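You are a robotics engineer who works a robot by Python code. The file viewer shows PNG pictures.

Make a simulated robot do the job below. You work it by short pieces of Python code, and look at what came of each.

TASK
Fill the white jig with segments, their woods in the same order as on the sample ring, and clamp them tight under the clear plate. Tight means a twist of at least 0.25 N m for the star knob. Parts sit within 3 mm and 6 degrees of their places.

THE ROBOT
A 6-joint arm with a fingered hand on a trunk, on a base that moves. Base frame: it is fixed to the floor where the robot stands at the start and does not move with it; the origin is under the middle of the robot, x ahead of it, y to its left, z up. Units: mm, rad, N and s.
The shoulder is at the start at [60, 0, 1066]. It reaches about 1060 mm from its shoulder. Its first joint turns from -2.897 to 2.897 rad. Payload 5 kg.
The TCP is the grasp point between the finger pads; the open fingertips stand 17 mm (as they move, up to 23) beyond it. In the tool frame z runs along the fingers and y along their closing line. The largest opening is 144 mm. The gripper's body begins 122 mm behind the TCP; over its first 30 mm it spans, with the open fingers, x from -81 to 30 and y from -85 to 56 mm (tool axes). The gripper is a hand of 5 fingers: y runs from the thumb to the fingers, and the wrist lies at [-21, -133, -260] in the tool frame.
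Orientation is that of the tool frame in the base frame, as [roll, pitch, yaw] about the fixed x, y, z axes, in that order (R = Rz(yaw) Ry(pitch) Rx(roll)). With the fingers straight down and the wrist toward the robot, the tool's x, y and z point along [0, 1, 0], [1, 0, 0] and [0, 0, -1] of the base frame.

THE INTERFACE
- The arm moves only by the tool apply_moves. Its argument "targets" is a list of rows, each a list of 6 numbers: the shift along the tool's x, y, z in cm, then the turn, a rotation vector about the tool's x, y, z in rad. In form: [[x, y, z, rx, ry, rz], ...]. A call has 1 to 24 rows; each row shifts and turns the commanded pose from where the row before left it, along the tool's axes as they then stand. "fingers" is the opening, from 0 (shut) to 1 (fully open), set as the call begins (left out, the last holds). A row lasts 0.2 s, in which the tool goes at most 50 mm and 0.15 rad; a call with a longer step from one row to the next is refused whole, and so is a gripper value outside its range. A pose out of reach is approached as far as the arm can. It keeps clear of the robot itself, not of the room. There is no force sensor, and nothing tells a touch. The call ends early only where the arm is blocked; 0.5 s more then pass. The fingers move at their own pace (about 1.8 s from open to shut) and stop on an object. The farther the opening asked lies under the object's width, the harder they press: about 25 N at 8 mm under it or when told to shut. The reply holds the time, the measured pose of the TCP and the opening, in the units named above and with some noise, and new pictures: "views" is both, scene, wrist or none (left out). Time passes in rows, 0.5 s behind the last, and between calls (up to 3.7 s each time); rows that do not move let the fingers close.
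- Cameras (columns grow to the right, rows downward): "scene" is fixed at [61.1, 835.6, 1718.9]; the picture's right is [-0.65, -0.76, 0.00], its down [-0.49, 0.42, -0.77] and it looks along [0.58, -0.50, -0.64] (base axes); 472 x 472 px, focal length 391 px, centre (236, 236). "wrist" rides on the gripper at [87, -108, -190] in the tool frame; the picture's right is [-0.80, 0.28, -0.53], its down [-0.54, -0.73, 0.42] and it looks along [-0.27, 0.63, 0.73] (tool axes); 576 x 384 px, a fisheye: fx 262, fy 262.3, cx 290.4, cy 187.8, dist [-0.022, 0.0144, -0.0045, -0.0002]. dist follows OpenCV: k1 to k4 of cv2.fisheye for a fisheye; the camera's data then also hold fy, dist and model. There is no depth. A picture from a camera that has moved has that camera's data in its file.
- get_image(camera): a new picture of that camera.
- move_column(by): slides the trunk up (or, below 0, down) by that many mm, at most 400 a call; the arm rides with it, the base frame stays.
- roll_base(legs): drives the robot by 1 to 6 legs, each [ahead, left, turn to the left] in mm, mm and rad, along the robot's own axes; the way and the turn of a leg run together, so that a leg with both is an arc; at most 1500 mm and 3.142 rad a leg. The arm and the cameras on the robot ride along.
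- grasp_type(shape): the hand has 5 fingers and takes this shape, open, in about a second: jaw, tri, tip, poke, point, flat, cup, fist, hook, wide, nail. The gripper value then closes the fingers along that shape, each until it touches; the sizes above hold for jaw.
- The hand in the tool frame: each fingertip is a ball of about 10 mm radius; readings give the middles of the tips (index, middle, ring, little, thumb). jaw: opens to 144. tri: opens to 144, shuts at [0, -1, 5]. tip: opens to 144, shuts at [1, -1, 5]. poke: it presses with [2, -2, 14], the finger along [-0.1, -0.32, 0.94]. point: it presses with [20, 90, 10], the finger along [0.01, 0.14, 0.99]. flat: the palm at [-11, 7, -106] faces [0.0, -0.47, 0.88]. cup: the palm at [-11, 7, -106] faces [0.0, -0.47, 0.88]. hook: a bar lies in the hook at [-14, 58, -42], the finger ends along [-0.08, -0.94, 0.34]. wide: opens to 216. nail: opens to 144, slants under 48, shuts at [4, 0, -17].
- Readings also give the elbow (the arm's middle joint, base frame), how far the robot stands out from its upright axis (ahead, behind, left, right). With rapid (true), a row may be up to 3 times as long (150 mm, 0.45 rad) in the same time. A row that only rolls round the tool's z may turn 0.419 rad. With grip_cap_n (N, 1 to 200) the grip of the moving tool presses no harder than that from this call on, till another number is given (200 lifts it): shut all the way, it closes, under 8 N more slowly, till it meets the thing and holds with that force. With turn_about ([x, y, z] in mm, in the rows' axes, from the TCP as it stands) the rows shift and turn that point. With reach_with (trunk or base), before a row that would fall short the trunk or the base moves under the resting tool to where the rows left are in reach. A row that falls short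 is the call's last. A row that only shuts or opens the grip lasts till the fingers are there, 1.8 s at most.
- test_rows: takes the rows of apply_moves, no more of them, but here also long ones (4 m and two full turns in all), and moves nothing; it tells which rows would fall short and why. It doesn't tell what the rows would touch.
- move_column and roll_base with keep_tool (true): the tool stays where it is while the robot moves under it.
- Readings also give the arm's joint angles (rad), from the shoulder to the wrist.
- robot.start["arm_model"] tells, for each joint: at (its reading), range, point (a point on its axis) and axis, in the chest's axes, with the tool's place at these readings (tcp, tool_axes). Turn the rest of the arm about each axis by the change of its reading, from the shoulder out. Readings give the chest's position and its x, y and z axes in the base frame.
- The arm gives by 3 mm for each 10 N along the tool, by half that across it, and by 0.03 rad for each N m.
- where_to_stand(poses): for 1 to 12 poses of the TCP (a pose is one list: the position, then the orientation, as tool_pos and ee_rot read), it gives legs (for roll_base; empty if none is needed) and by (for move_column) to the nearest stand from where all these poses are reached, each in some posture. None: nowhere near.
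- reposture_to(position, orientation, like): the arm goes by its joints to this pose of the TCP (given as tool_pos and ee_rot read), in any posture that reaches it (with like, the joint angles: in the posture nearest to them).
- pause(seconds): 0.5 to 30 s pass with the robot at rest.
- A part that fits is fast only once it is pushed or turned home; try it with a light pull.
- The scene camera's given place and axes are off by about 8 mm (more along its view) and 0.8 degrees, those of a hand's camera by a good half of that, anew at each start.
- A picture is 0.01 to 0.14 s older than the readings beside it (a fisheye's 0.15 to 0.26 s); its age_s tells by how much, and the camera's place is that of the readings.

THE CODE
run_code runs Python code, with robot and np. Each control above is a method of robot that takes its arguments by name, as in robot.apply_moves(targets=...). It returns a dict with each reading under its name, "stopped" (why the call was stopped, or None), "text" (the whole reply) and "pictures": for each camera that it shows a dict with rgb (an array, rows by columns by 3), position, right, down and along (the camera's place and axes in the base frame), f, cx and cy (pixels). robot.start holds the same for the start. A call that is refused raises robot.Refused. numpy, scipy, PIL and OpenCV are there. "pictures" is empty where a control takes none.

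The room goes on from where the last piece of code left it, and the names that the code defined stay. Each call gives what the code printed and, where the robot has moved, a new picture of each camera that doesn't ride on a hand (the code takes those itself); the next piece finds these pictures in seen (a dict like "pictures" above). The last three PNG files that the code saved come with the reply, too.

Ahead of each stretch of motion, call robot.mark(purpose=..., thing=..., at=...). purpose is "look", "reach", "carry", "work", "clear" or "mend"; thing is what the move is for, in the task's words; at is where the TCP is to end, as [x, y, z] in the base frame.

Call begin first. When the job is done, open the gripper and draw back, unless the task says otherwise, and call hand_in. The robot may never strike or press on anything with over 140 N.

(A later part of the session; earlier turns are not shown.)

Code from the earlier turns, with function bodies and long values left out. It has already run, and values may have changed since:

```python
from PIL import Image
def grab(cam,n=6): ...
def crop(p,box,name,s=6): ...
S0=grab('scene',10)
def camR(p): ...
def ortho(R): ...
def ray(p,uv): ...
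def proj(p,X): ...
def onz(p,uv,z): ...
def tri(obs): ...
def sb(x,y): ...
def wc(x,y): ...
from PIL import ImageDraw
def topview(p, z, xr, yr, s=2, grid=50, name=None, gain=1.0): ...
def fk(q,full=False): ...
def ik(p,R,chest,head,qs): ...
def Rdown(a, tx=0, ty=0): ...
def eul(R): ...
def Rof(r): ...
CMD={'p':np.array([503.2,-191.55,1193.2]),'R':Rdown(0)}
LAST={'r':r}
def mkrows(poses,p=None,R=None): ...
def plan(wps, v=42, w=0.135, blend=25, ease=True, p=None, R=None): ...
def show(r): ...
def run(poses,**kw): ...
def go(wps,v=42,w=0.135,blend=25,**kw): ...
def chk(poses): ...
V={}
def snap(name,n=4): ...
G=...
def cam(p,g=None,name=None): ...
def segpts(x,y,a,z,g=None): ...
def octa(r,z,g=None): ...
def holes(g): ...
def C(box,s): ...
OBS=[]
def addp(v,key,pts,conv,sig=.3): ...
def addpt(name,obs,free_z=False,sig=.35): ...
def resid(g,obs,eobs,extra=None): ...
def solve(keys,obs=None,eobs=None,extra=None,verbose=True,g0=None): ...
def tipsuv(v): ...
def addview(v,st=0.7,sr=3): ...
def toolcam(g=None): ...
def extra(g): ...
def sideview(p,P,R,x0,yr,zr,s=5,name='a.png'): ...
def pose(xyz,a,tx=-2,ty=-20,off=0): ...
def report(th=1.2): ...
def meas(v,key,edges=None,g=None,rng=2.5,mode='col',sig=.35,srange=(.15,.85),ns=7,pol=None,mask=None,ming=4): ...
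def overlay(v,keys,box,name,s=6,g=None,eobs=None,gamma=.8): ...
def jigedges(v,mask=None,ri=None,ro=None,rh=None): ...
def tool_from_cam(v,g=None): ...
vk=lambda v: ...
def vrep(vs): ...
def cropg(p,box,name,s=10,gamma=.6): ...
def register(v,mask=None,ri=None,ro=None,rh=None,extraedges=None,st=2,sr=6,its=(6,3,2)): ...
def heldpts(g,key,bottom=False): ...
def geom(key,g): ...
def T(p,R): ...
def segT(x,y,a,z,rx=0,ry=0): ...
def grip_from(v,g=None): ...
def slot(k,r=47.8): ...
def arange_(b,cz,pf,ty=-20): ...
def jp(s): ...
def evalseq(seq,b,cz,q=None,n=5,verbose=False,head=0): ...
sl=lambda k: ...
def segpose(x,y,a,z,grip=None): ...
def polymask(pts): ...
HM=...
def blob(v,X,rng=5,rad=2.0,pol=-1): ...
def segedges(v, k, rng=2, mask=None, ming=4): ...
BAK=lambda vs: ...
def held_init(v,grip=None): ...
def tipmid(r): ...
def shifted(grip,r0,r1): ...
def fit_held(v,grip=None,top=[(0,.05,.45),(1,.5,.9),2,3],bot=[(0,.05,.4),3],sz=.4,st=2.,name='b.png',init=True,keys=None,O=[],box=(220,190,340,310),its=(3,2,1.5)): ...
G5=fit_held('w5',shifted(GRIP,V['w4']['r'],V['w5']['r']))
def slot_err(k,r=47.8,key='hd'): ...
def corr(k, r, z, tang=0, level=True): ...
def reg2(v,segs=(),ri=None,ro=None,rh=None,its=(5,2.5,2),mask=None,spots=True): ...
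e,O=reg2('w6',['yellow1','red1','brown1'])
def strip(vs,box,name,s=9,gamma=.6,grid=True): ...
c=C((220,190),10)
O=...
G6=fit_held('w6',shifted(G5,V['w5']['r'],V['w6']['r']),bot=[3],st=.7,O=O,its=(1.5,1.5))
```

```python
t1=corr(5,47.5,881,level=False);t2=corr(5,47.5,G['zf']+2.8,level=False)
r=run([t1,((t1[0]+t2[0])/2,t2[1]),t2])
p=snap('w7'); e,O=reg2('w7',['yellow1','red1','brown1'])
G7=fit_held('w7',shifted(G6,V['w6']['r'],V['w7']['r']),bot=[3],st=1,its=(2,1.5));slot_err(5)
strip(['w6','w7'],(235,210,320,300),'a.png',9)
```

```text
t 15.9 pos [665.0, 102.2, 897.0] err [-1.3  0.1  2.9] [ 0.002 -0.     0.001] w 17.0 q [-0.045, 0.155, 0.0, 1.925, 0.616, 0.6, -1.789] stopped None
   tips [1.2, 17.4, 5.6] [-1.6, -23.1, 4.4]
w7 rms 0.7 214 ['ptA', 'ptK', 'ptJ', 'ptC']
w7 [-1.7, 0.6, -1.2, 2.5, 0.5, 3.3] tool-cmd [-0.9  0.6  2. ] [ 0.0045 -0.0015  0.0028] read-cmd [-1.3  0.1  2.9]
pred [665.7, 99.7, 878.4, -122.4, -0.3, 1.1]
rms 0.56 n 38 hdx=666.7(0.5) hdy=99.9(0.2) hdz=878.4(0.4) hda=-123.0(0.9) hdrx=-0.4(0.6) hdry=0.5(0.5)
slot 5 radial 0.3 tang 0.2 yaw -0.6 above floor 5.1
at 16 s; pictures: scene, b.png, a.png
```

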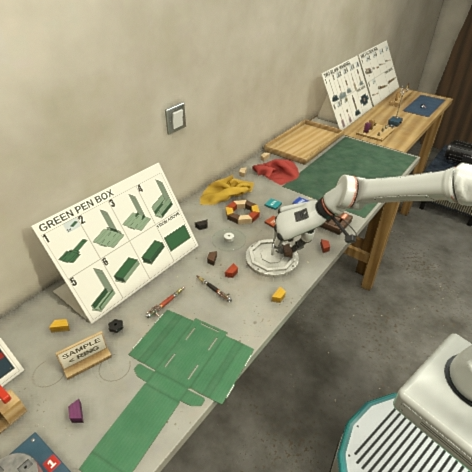

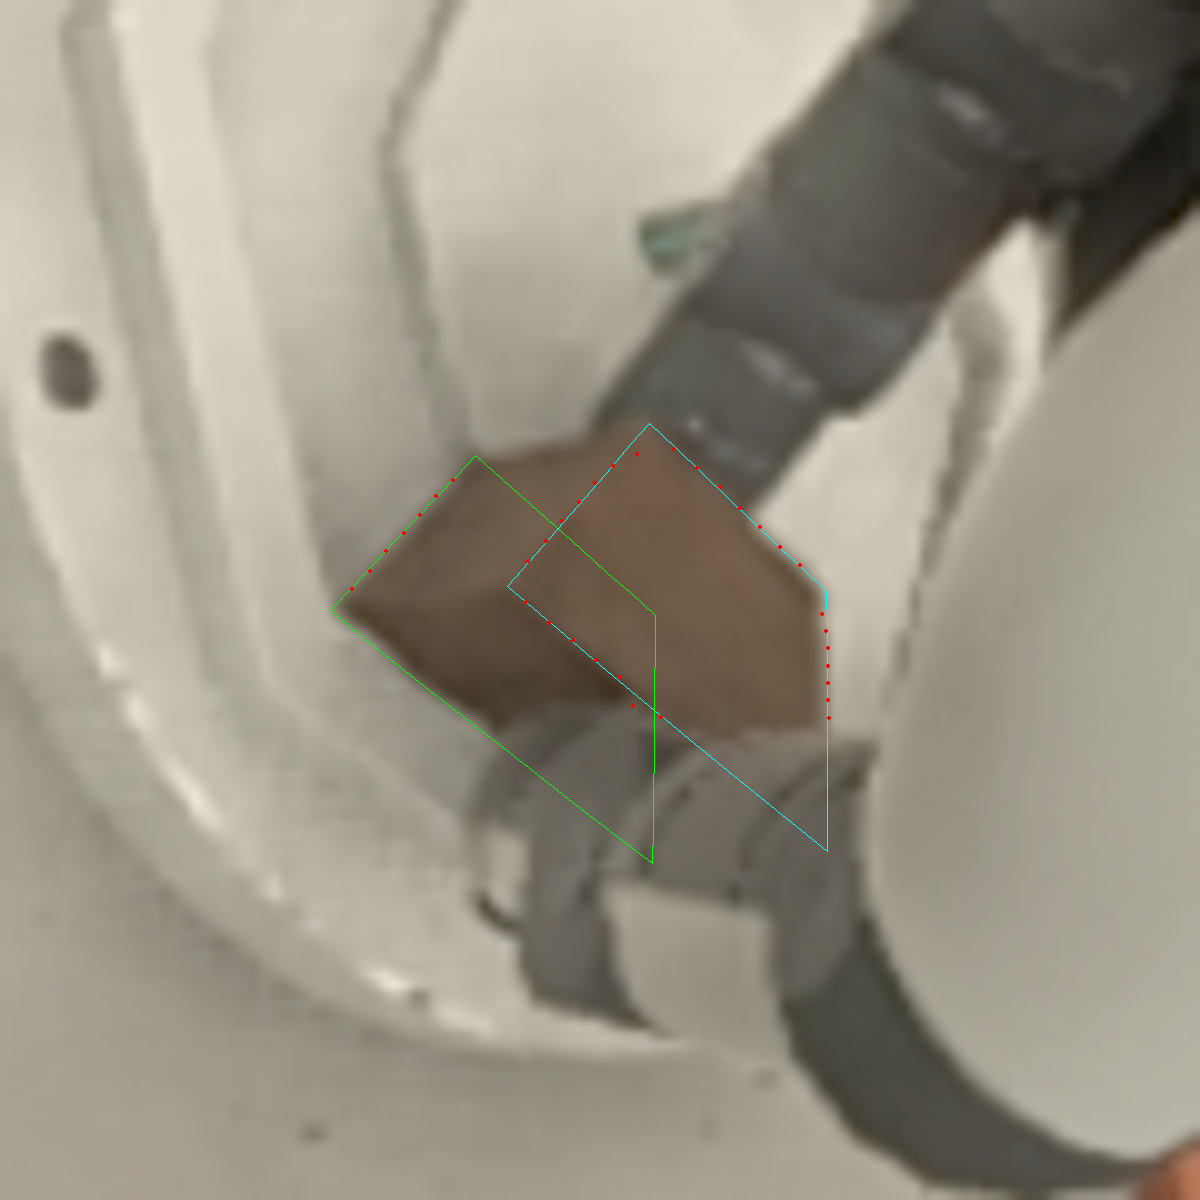

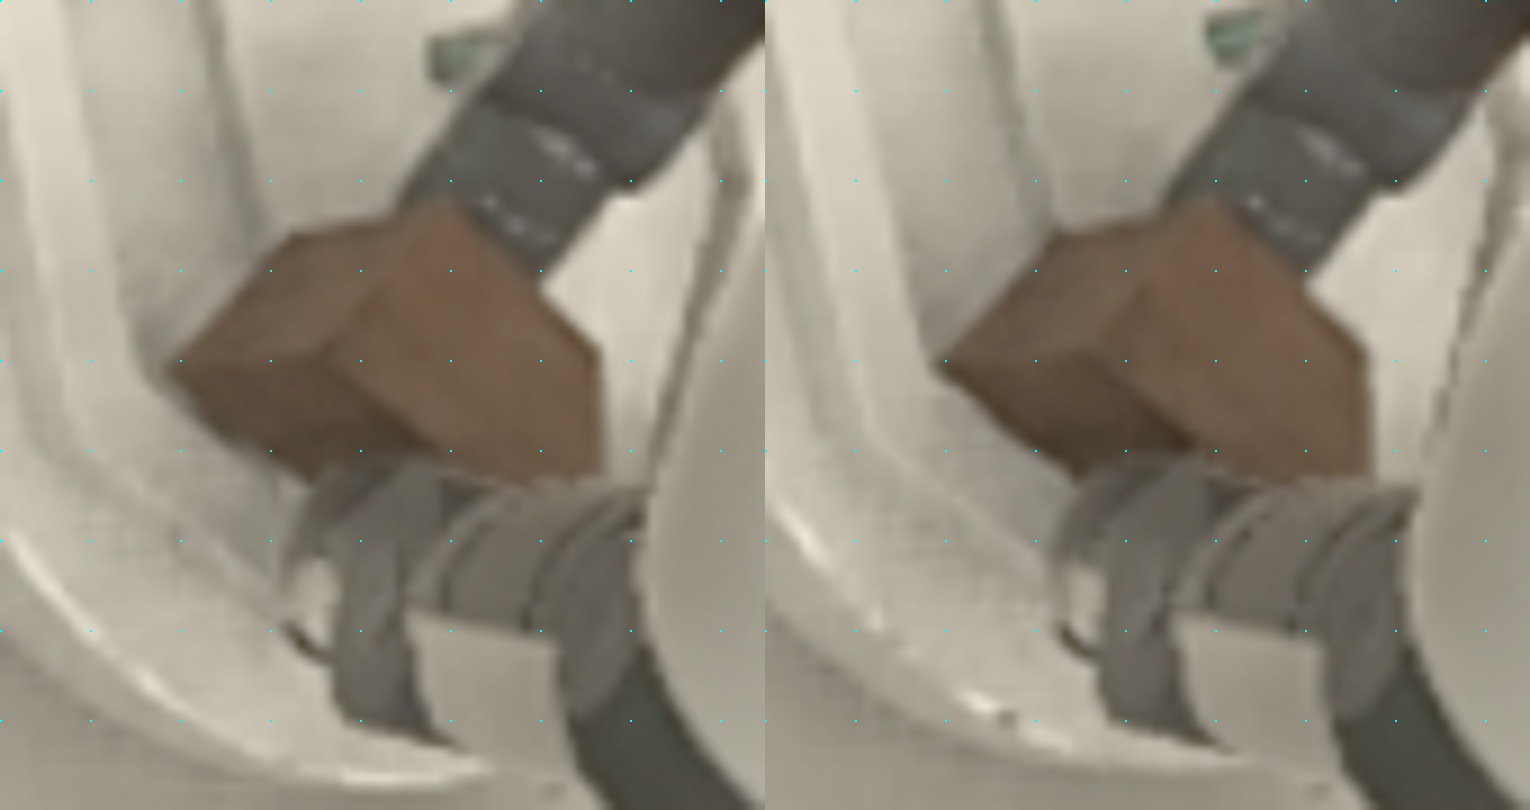

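```python
r=run([(CMD['p']+[0,0,-2.2],CMD['R'])])
p=snap('w8'); e,O=reg2('w8',['yellow1','red1','brown1'])
G8=fit_held('w8',shifted(G7,V['w7']['r'],V['w8']['r']),bot=[3],st=1,its=(2,1.5));slot_err(5)
```

```text
t 16.4 pos [664.7, 102.2, 897.0] err [-1.6  0.1  5.1] [ 0.002 -0.005  0.001] w 16.5 q [-0.045, 0.154, 0.0, 1.93, 0.628, 0.595, -1.799] stopped None
   tips [1.2, 17.4, 5.6] [-1.6, -23.1, 4.4]
w8 rms 0.69 214 ['ptA', 'ptK', 'ptJ', 'ptC']
w8 [-0.4, -0.4, -0.3, 2.2, -0.7, 2.5] tool-cmd [-0.5  0.7  4.3] [ 0.0055 -0.0047  0.0031] read-cmd [-1.6  0.1  5.1]
pred [667.1, 99.9, 878.4, -123.0, -0.3, 0.3]
rms 0.33 n 37 hdx=666.7(0.5) hdy=100.1(0.2) hdz=878.3(0.4) hda=-121.3(0.9) hdrx=-1.1(0.7) hdry=0.6(0.5)
slot 5 radial 0.1 tang 0.2 yaw 1.2 above floor 5.1
at 16 s; pictures: scene, b.png
```

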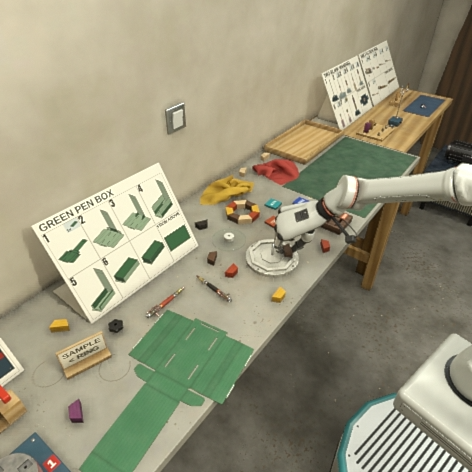

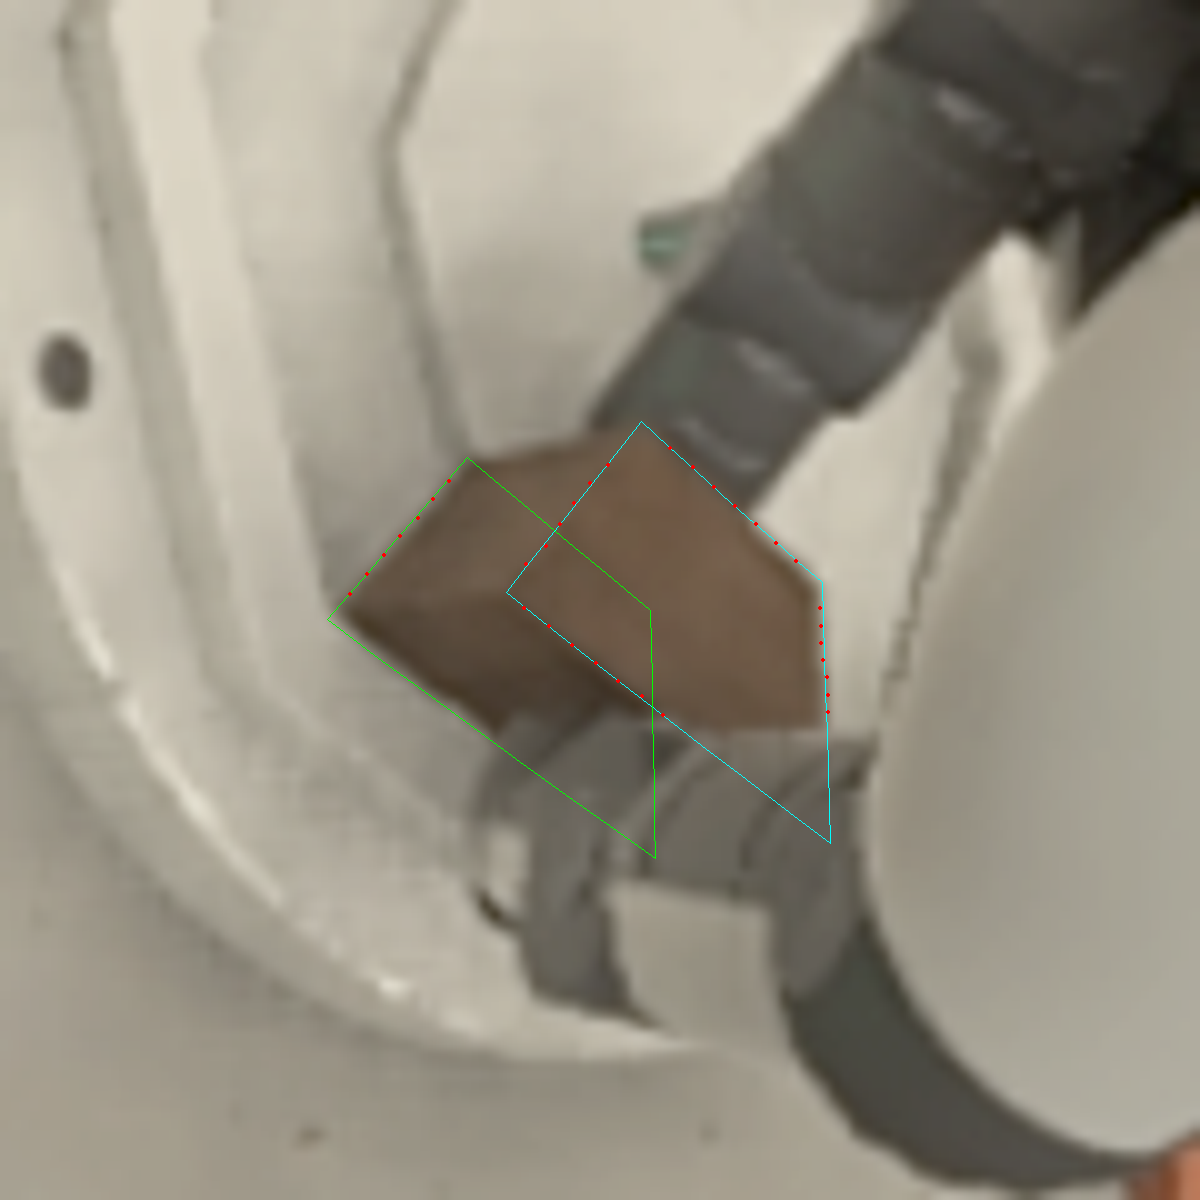

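```python
robot.mark(purpose='clear',thing='brown segment',at=[665,102,950])
p0=CMD['p']+[0,0,3.5]
r=run([(p0,CMD['R'])]*2,fingers=0.215)
p=snap('w9'); e,O=reg2('w9',['yellow1','red1','brown1'])
G.update(hdz=G['zf'],hdrx=0.,hdry=0.)
fit_held('w9',init=False,bot=[],keys=['hdx','hdy','hda'],its=(2.5,1.5),top=[(0,.05,.55),(1,.4,.9),2,3]);slot_err(5)
strip(['w8','w9'],(235,210,320,300),'a.png',9)
```

```text
t 17.3 pos [665.2, 101.7, 897.3] err [-1.1 -0.4  1.9] [-0.002  0.001  0.002] w 21.5 q [-0.045, 0.154, 0.0, 1.925, 0.613, 0.602, -1.787] stopped None
   tips [0.2, 20.7, 5.4] [-2.5, -26.8, 4.1]
w9 rms 0.7 215 ['ptA', 'ptK', 'ptJ', 'ptC']
w9 [-0.7, 0.4, -0.2, 3.6, 4.4, 2.4] tool-cmd [-1.1  0.7  0.9] [ 0.0052 -0.0021  0.0028] read-cmd [-1.1 -0.4  1.9]
rms 1.54 n 20 hdx=667.0(0.4) hdy=101.2(0.3) hda=-112.8(1.7)
slot 5 radial -1.0 tang -0.1 yaw 9.7 above floor 0.0
at 17 s; pictures: scene, b.png, a.png
```

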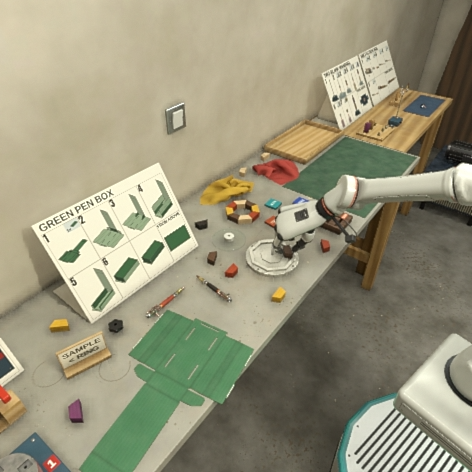

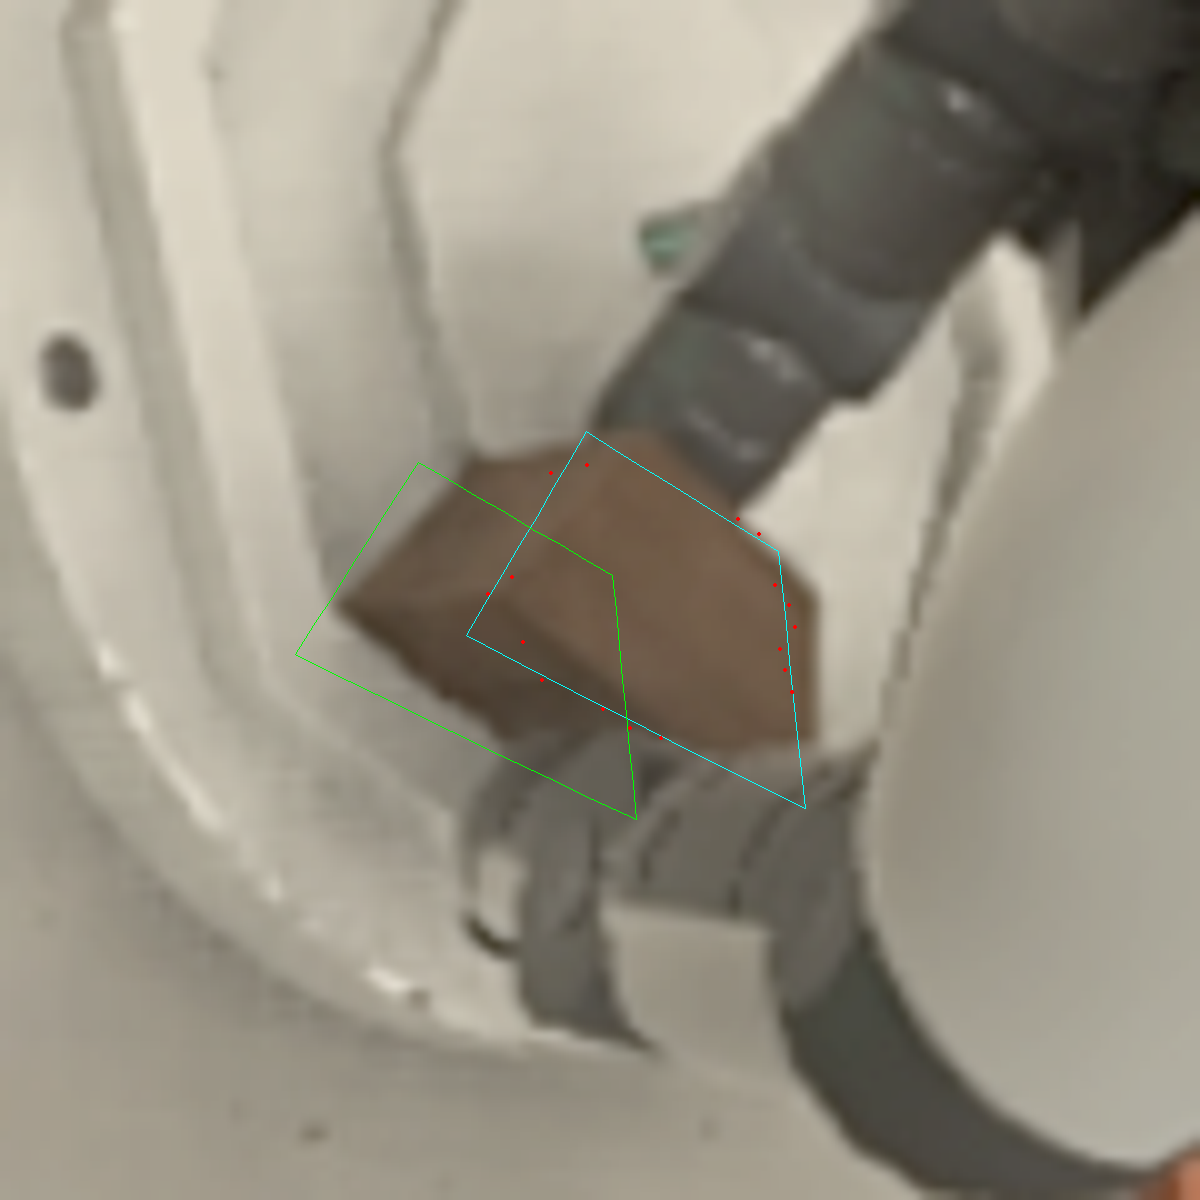

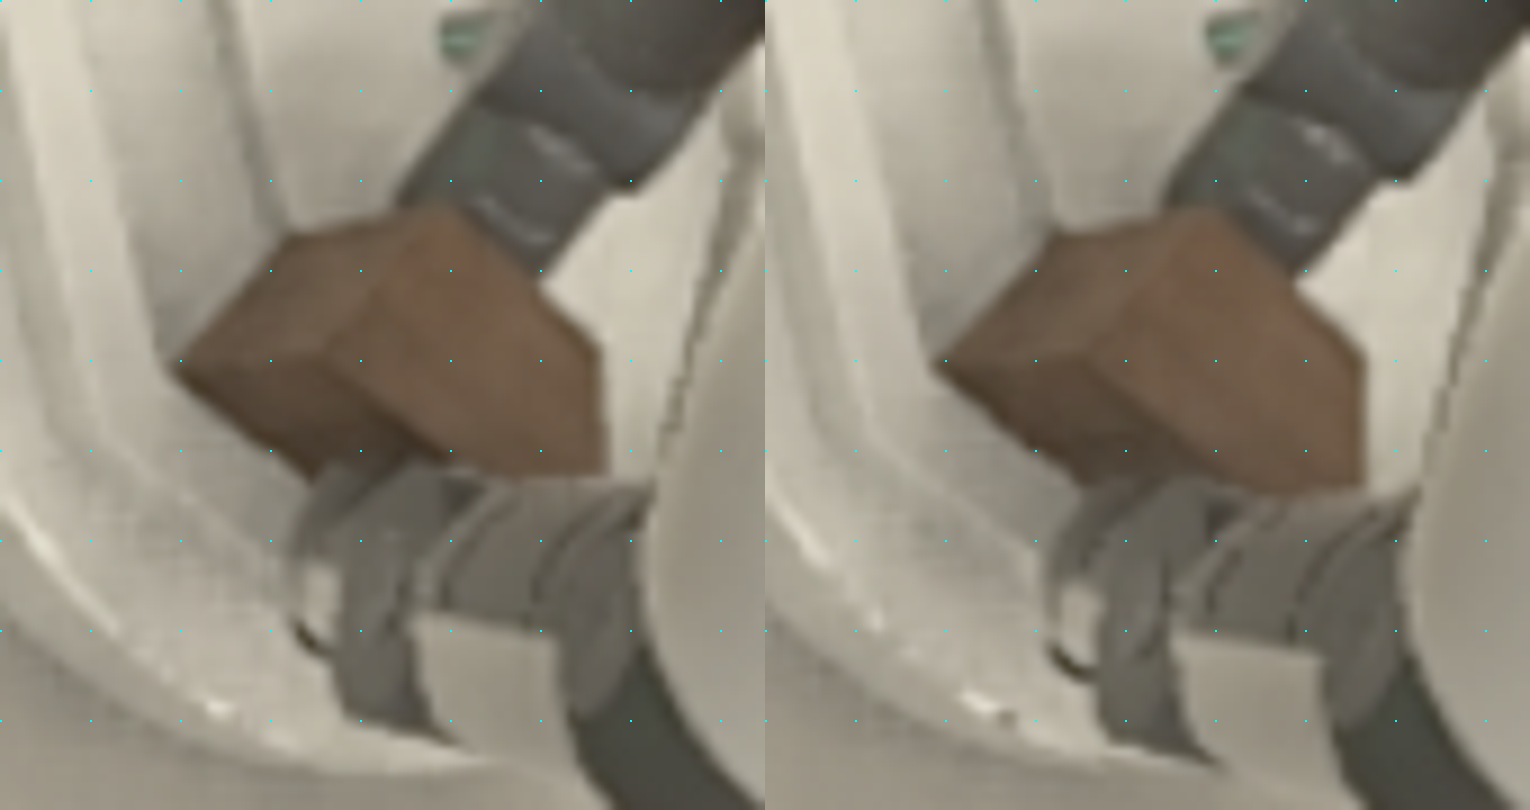

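```python
p=snap('w10'); e,O=reg2('w10',['yellow1','red1','brown1'])
strip(['w9','w10'],(235,210,320,300),'a.png',9)
overlay('w3',['ri','rf','rh',octa(G['rh'],G['zf'])],(110,90,250,310),'b.png',6)
S3=grab('scene',8);crop(S3,(240,215,320,285),'c.png',14)
```

```text
w10 rms 0.7 214 ['ptA', 'ptK', 'ptJ', 'ptC']
w10 [-0.7, 0.4, -0.2, 3.6, 4.4, 2.4] tool-cmd [-1.2  0.7  1. ] [ 0.0053 -0.0021  0.0028] read-cmd [-1.1 -0.4  1.9]
at 17 s; pictures: a.png, b.png, c.png
```

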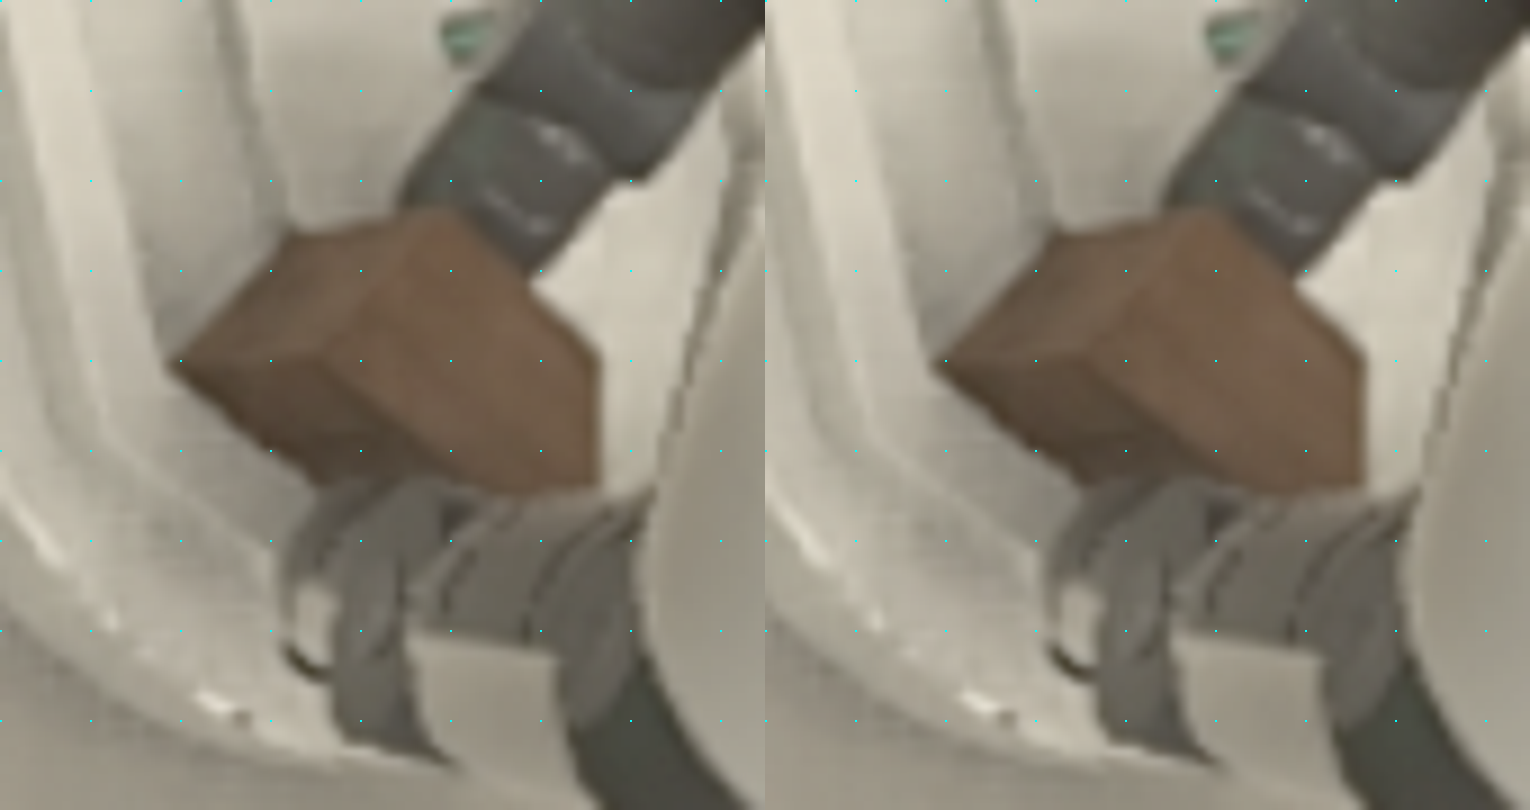

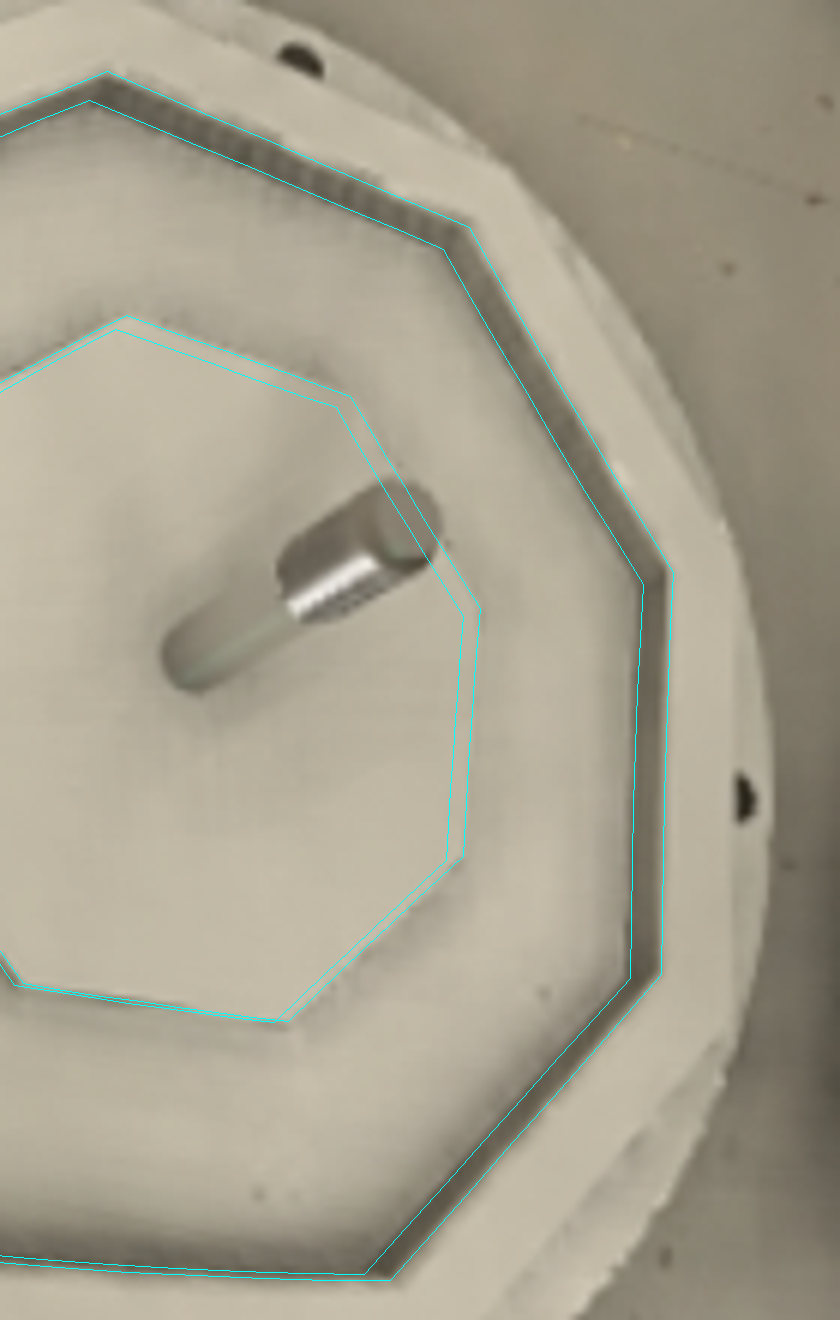

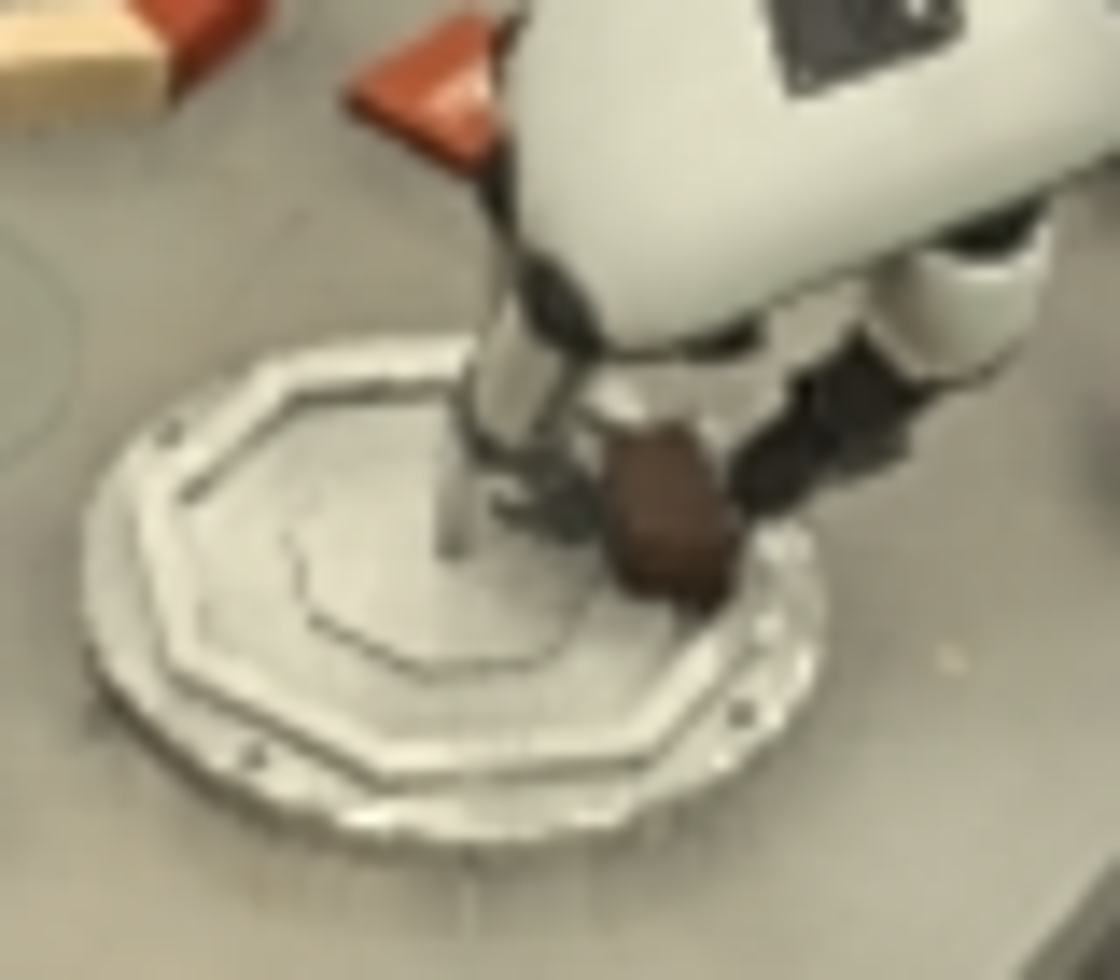

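```python
r=robot.pause(seconds=0.5);LAST['r']=r;show(r)
p=snap('w10'); e,O=reg2('w10',['yellow1','red1','brown1'])
strip(['w9','w10'],(235,210,320,300),'a.png',9)
S3=grab('scene',8);crop(S3,(240,215,320,285),'c.png',14)
```

```text
t 17.9 pos [664.4, 101.1, 895.4] err [-1.9 -1.  -0. ] [-0.001  0.001  0.006] w 34.3 q [-0.044, 0.154, 0.0, 1.929, 0.616, 0.602, -1.794] stopped None
   tips [1.2, 22.8, 4.7] [-0.6, -25.7, 4.0]
w10 rms 0.59 212 ['ptA', 'ptK', 'ptJ', 'ptC']
w10 [-0.5, 1.1, -1.7, 4.6, 3.2, 2.8] tool-cmd [-2.6 -0.9 -0.2] [ 0.005  -0.0012  0.005 ] read-cmd [-1.9 -1.  -0. ]
at 18 s; pictures: scene, a.png, c.png
```

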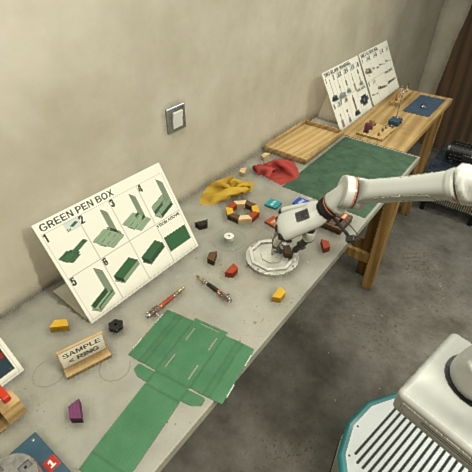

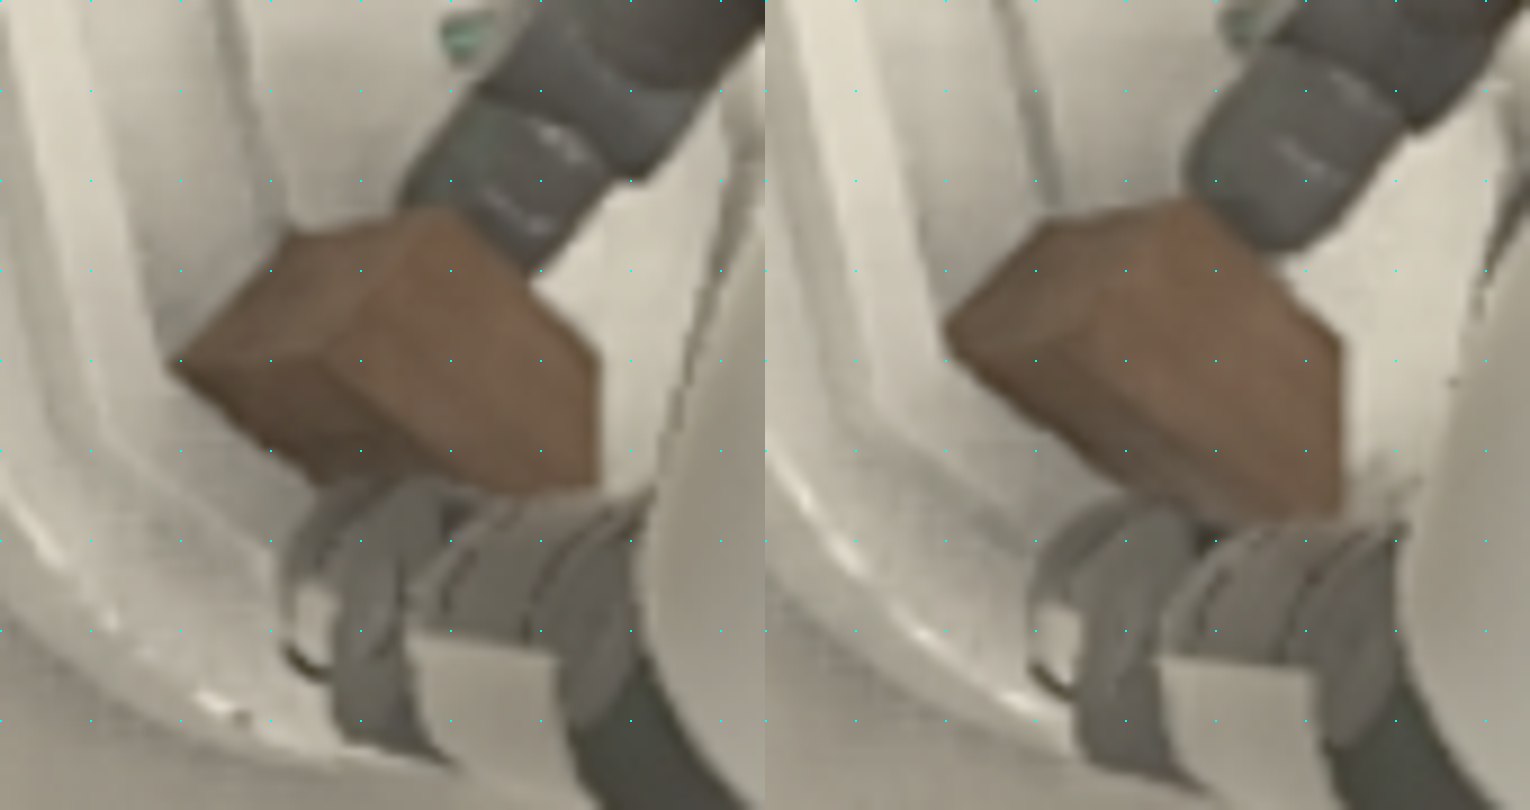

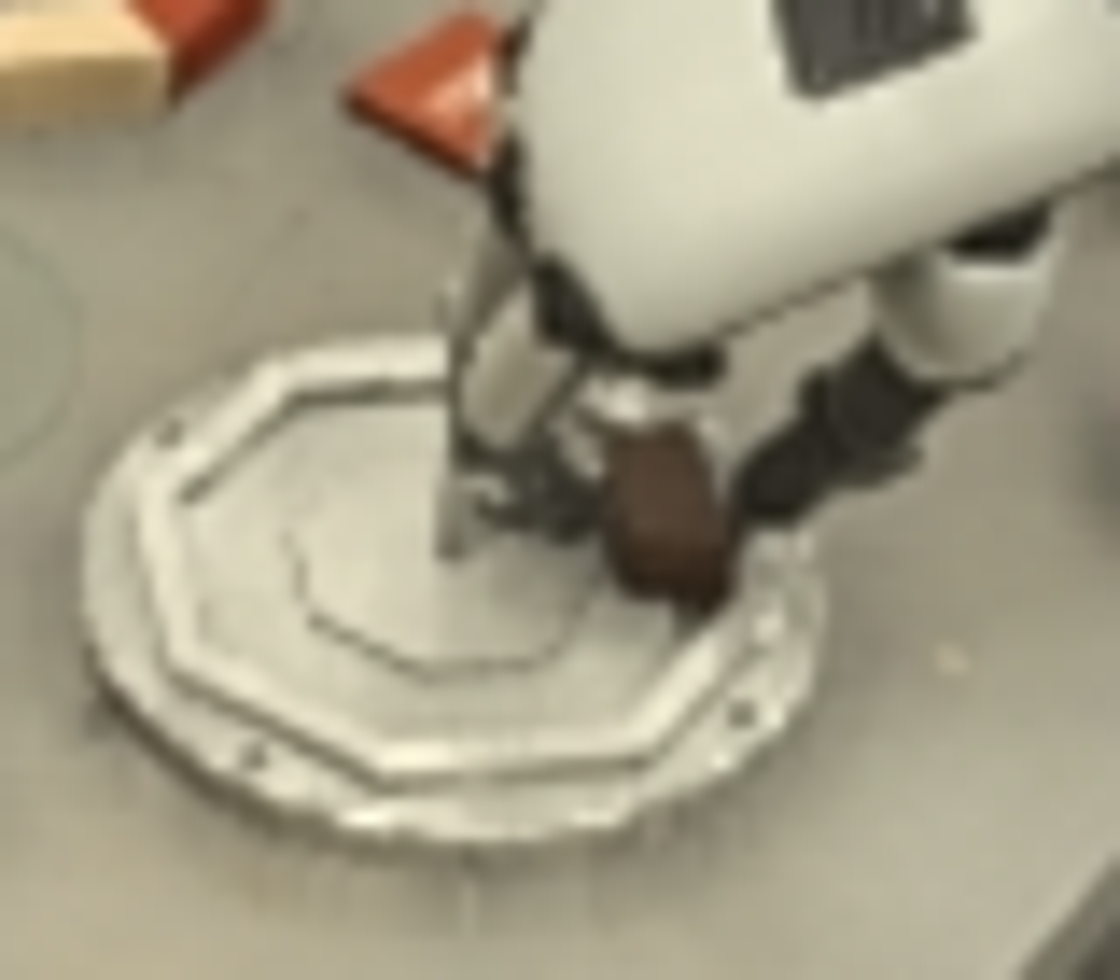

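```python
xh=Rdown(57.5)[:,0]
r=go([(CMD['p']+xh*5+[0,0,10],CMD['R']),(CMD['p']+xh*8+[0,0,45],CMD['R']),pose([675,80,975],45,0,-25)],v=25,blend=6)
p=snap('w11'); addview('w11')
overlay('w11',['ri','ro','rh','hole','stud'],(100,60,420,344),'a.png',4)
topview(cam(V['w1'],G,'w1'),G['zt']+G['H'],(1090,1270),(-380,-90),4,name='b.png',grid=20)
topview(cam(S0),G['zt'],(450,1300),(-450,950),1.2,name='c.png')
```

```text
t 19.4 pos [672.5, 80.9, 982.3] err [-1.6 -0.9  2.7] [ 0.001 -0.001  0.   ] w 32.7 q [-0.11, 0.044, 0.0, 1.848, 0.089, 0.585, -1.136] stopped None
   tips [0.3, 25.3, 6.3] [0.9, -26.3, 3.7]
at 19 s; pictures: scene, a.png, b.png, c.png
```

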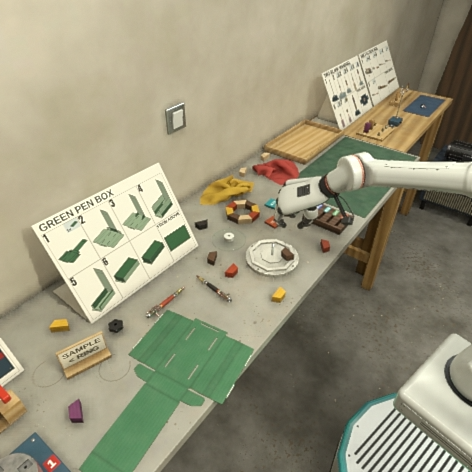

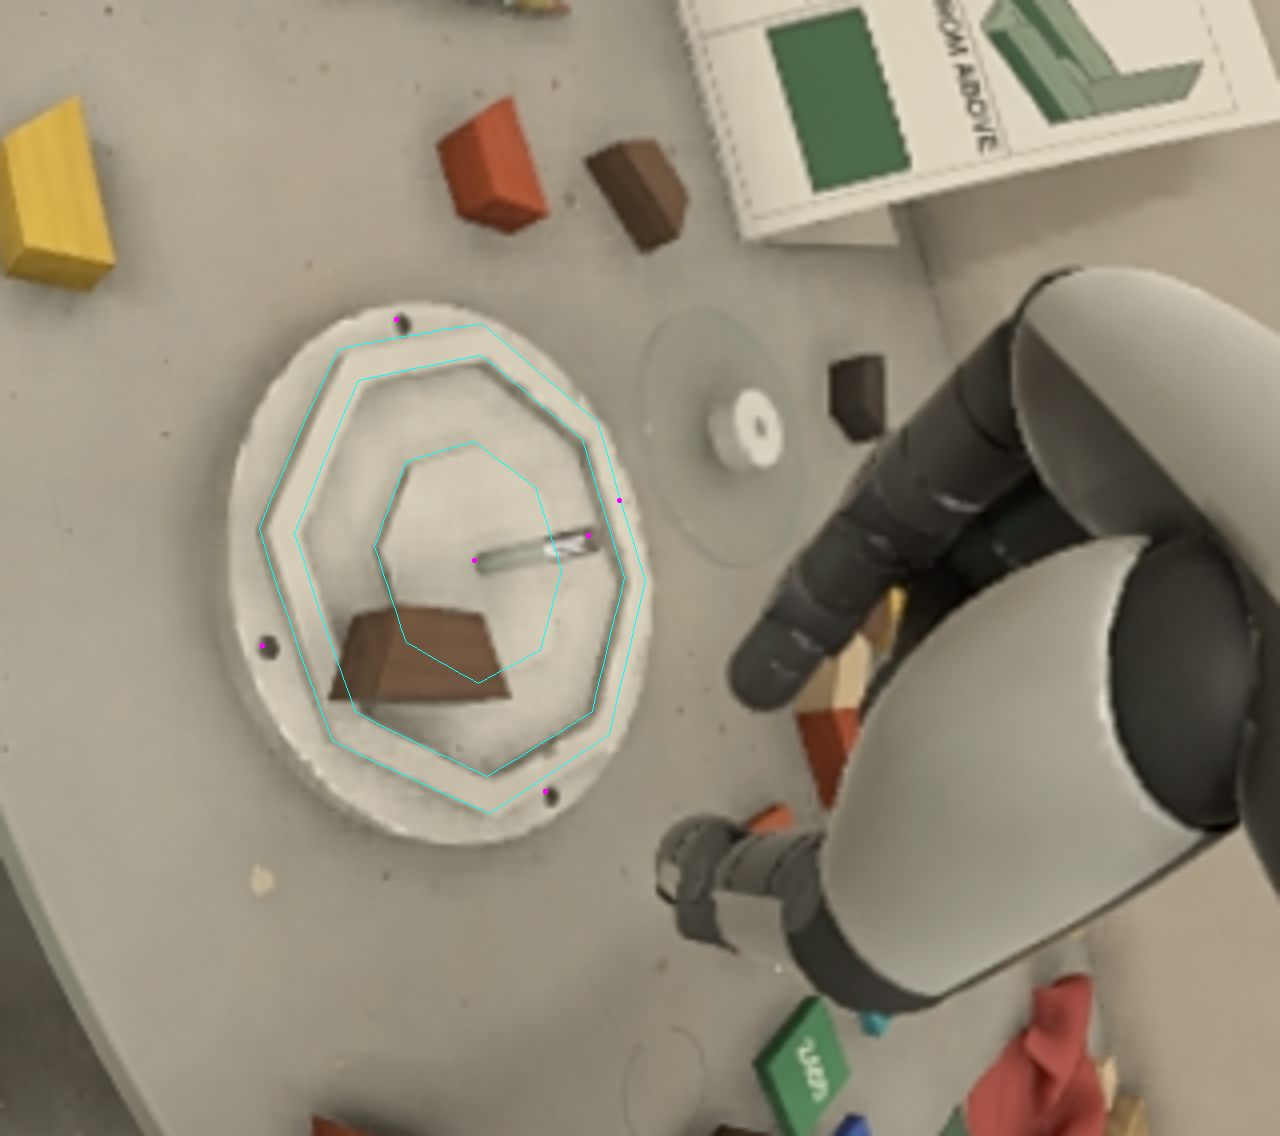

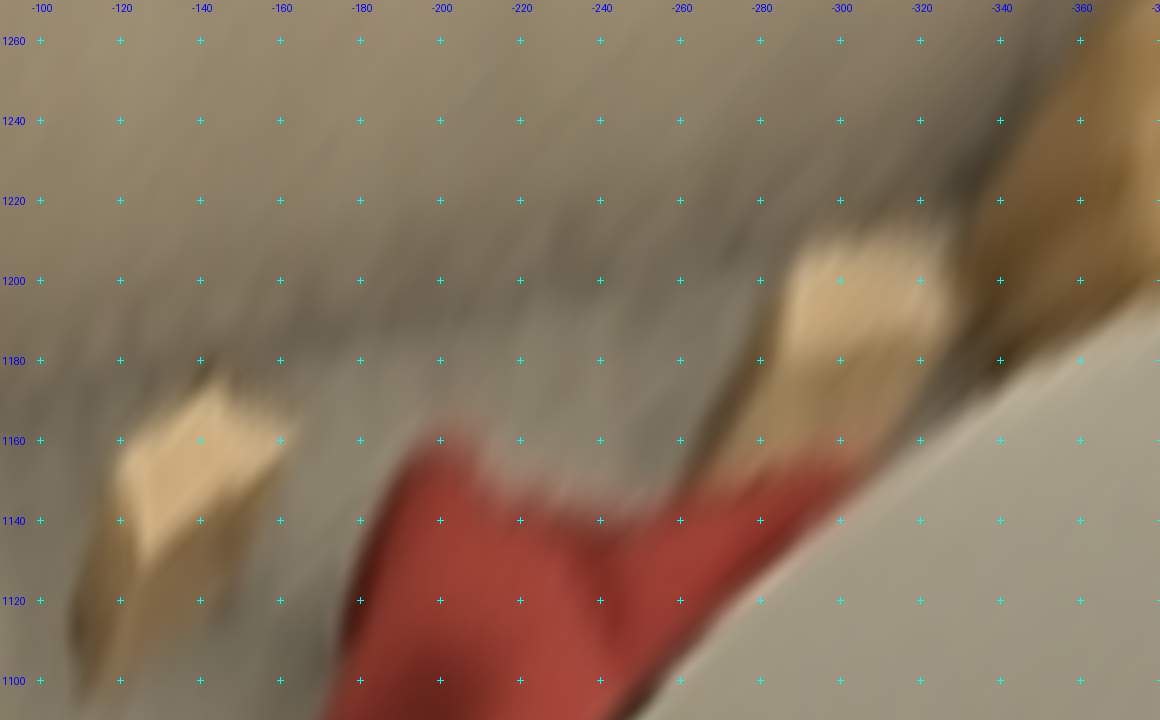

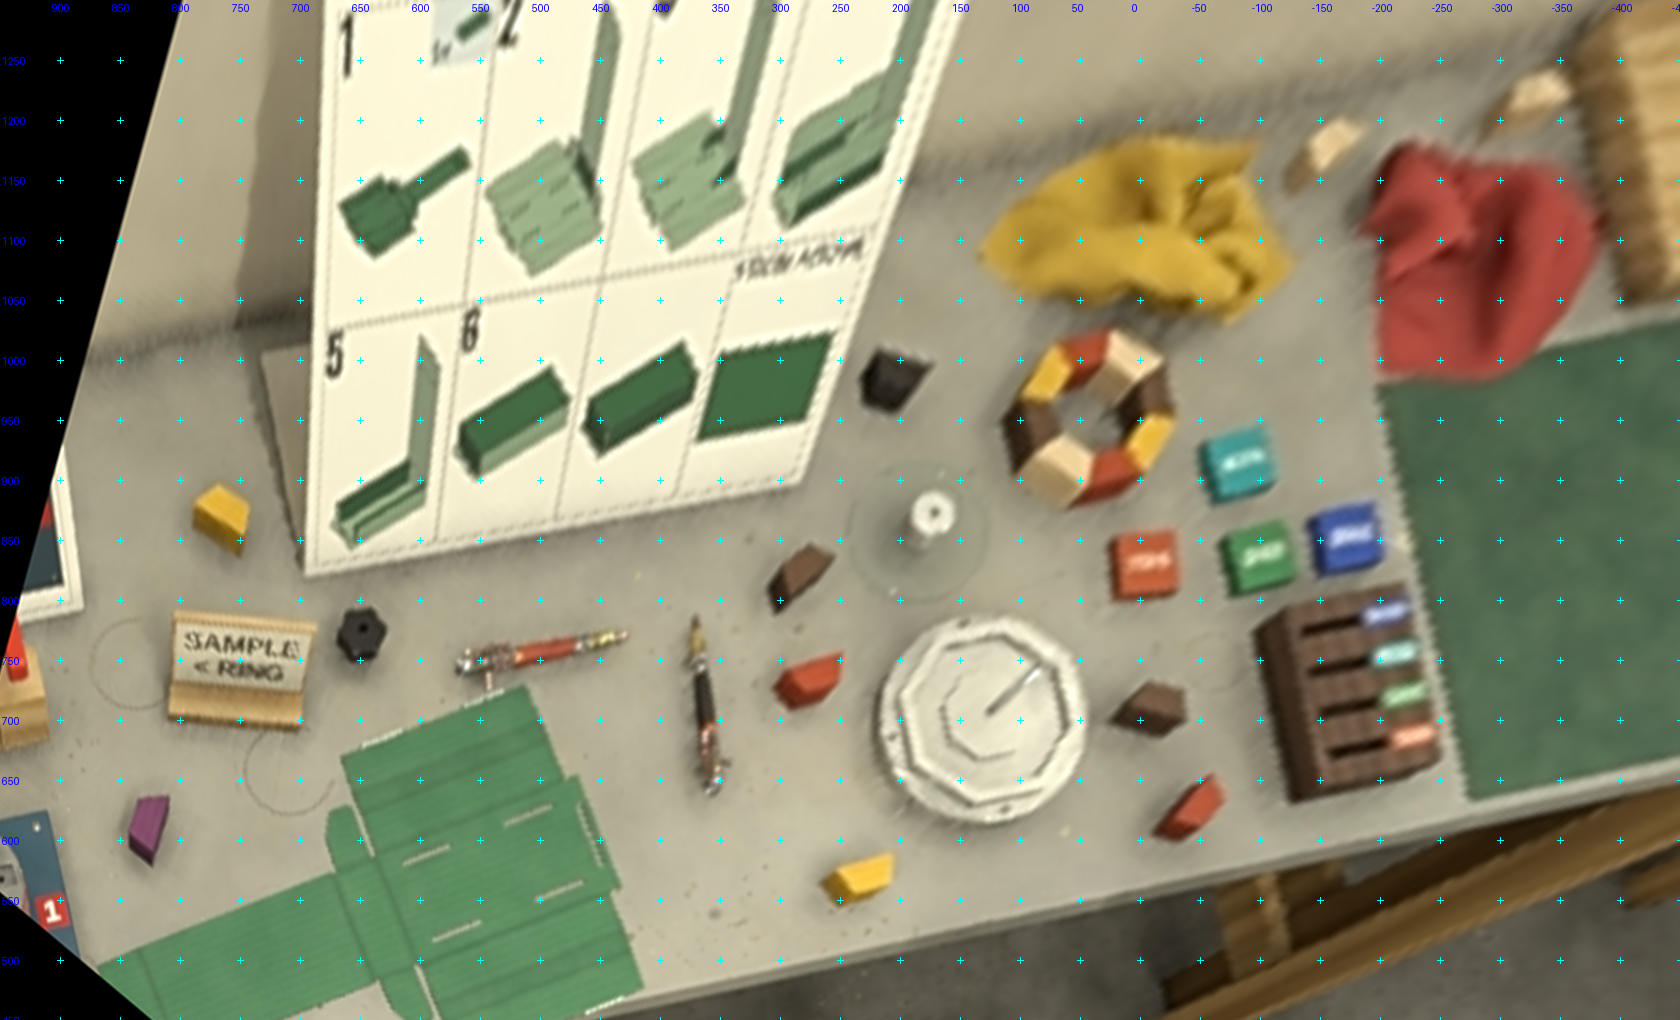

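```python
e,O=reg2('w11',['yellow1','red1','brown1'])
S4=grab('scene',10);V['s4']=S4
cropg(V['w11'],(170,195,245,260),'a.png',14)
crop(S4,(265,235,305,275),'b.png',24)
G.update(hdx=666.7,hdy=100.1,hda=-122.5,hdz=G['zf'],hdrx=0.,hdry=0.)
overlay('w10',['hd','hd_b','ri','rh'],(220,190,340,310),'c.png',10,gamma=.6)
```

```text
w11 rms 0.78 283 ['ptA', 'ptK', 'ptJ', 'ptC']
w11 [-0.8, 2.3, -0.0, 11.2, -3.6, 0.7] tool-cmd [-1.3  1.1 -0.3] [0.0089 0.002  0.0094] read-cmd [-1.6 -0.9  2.7]
at 19 s; pictures: a.png, b.png, c.png
```

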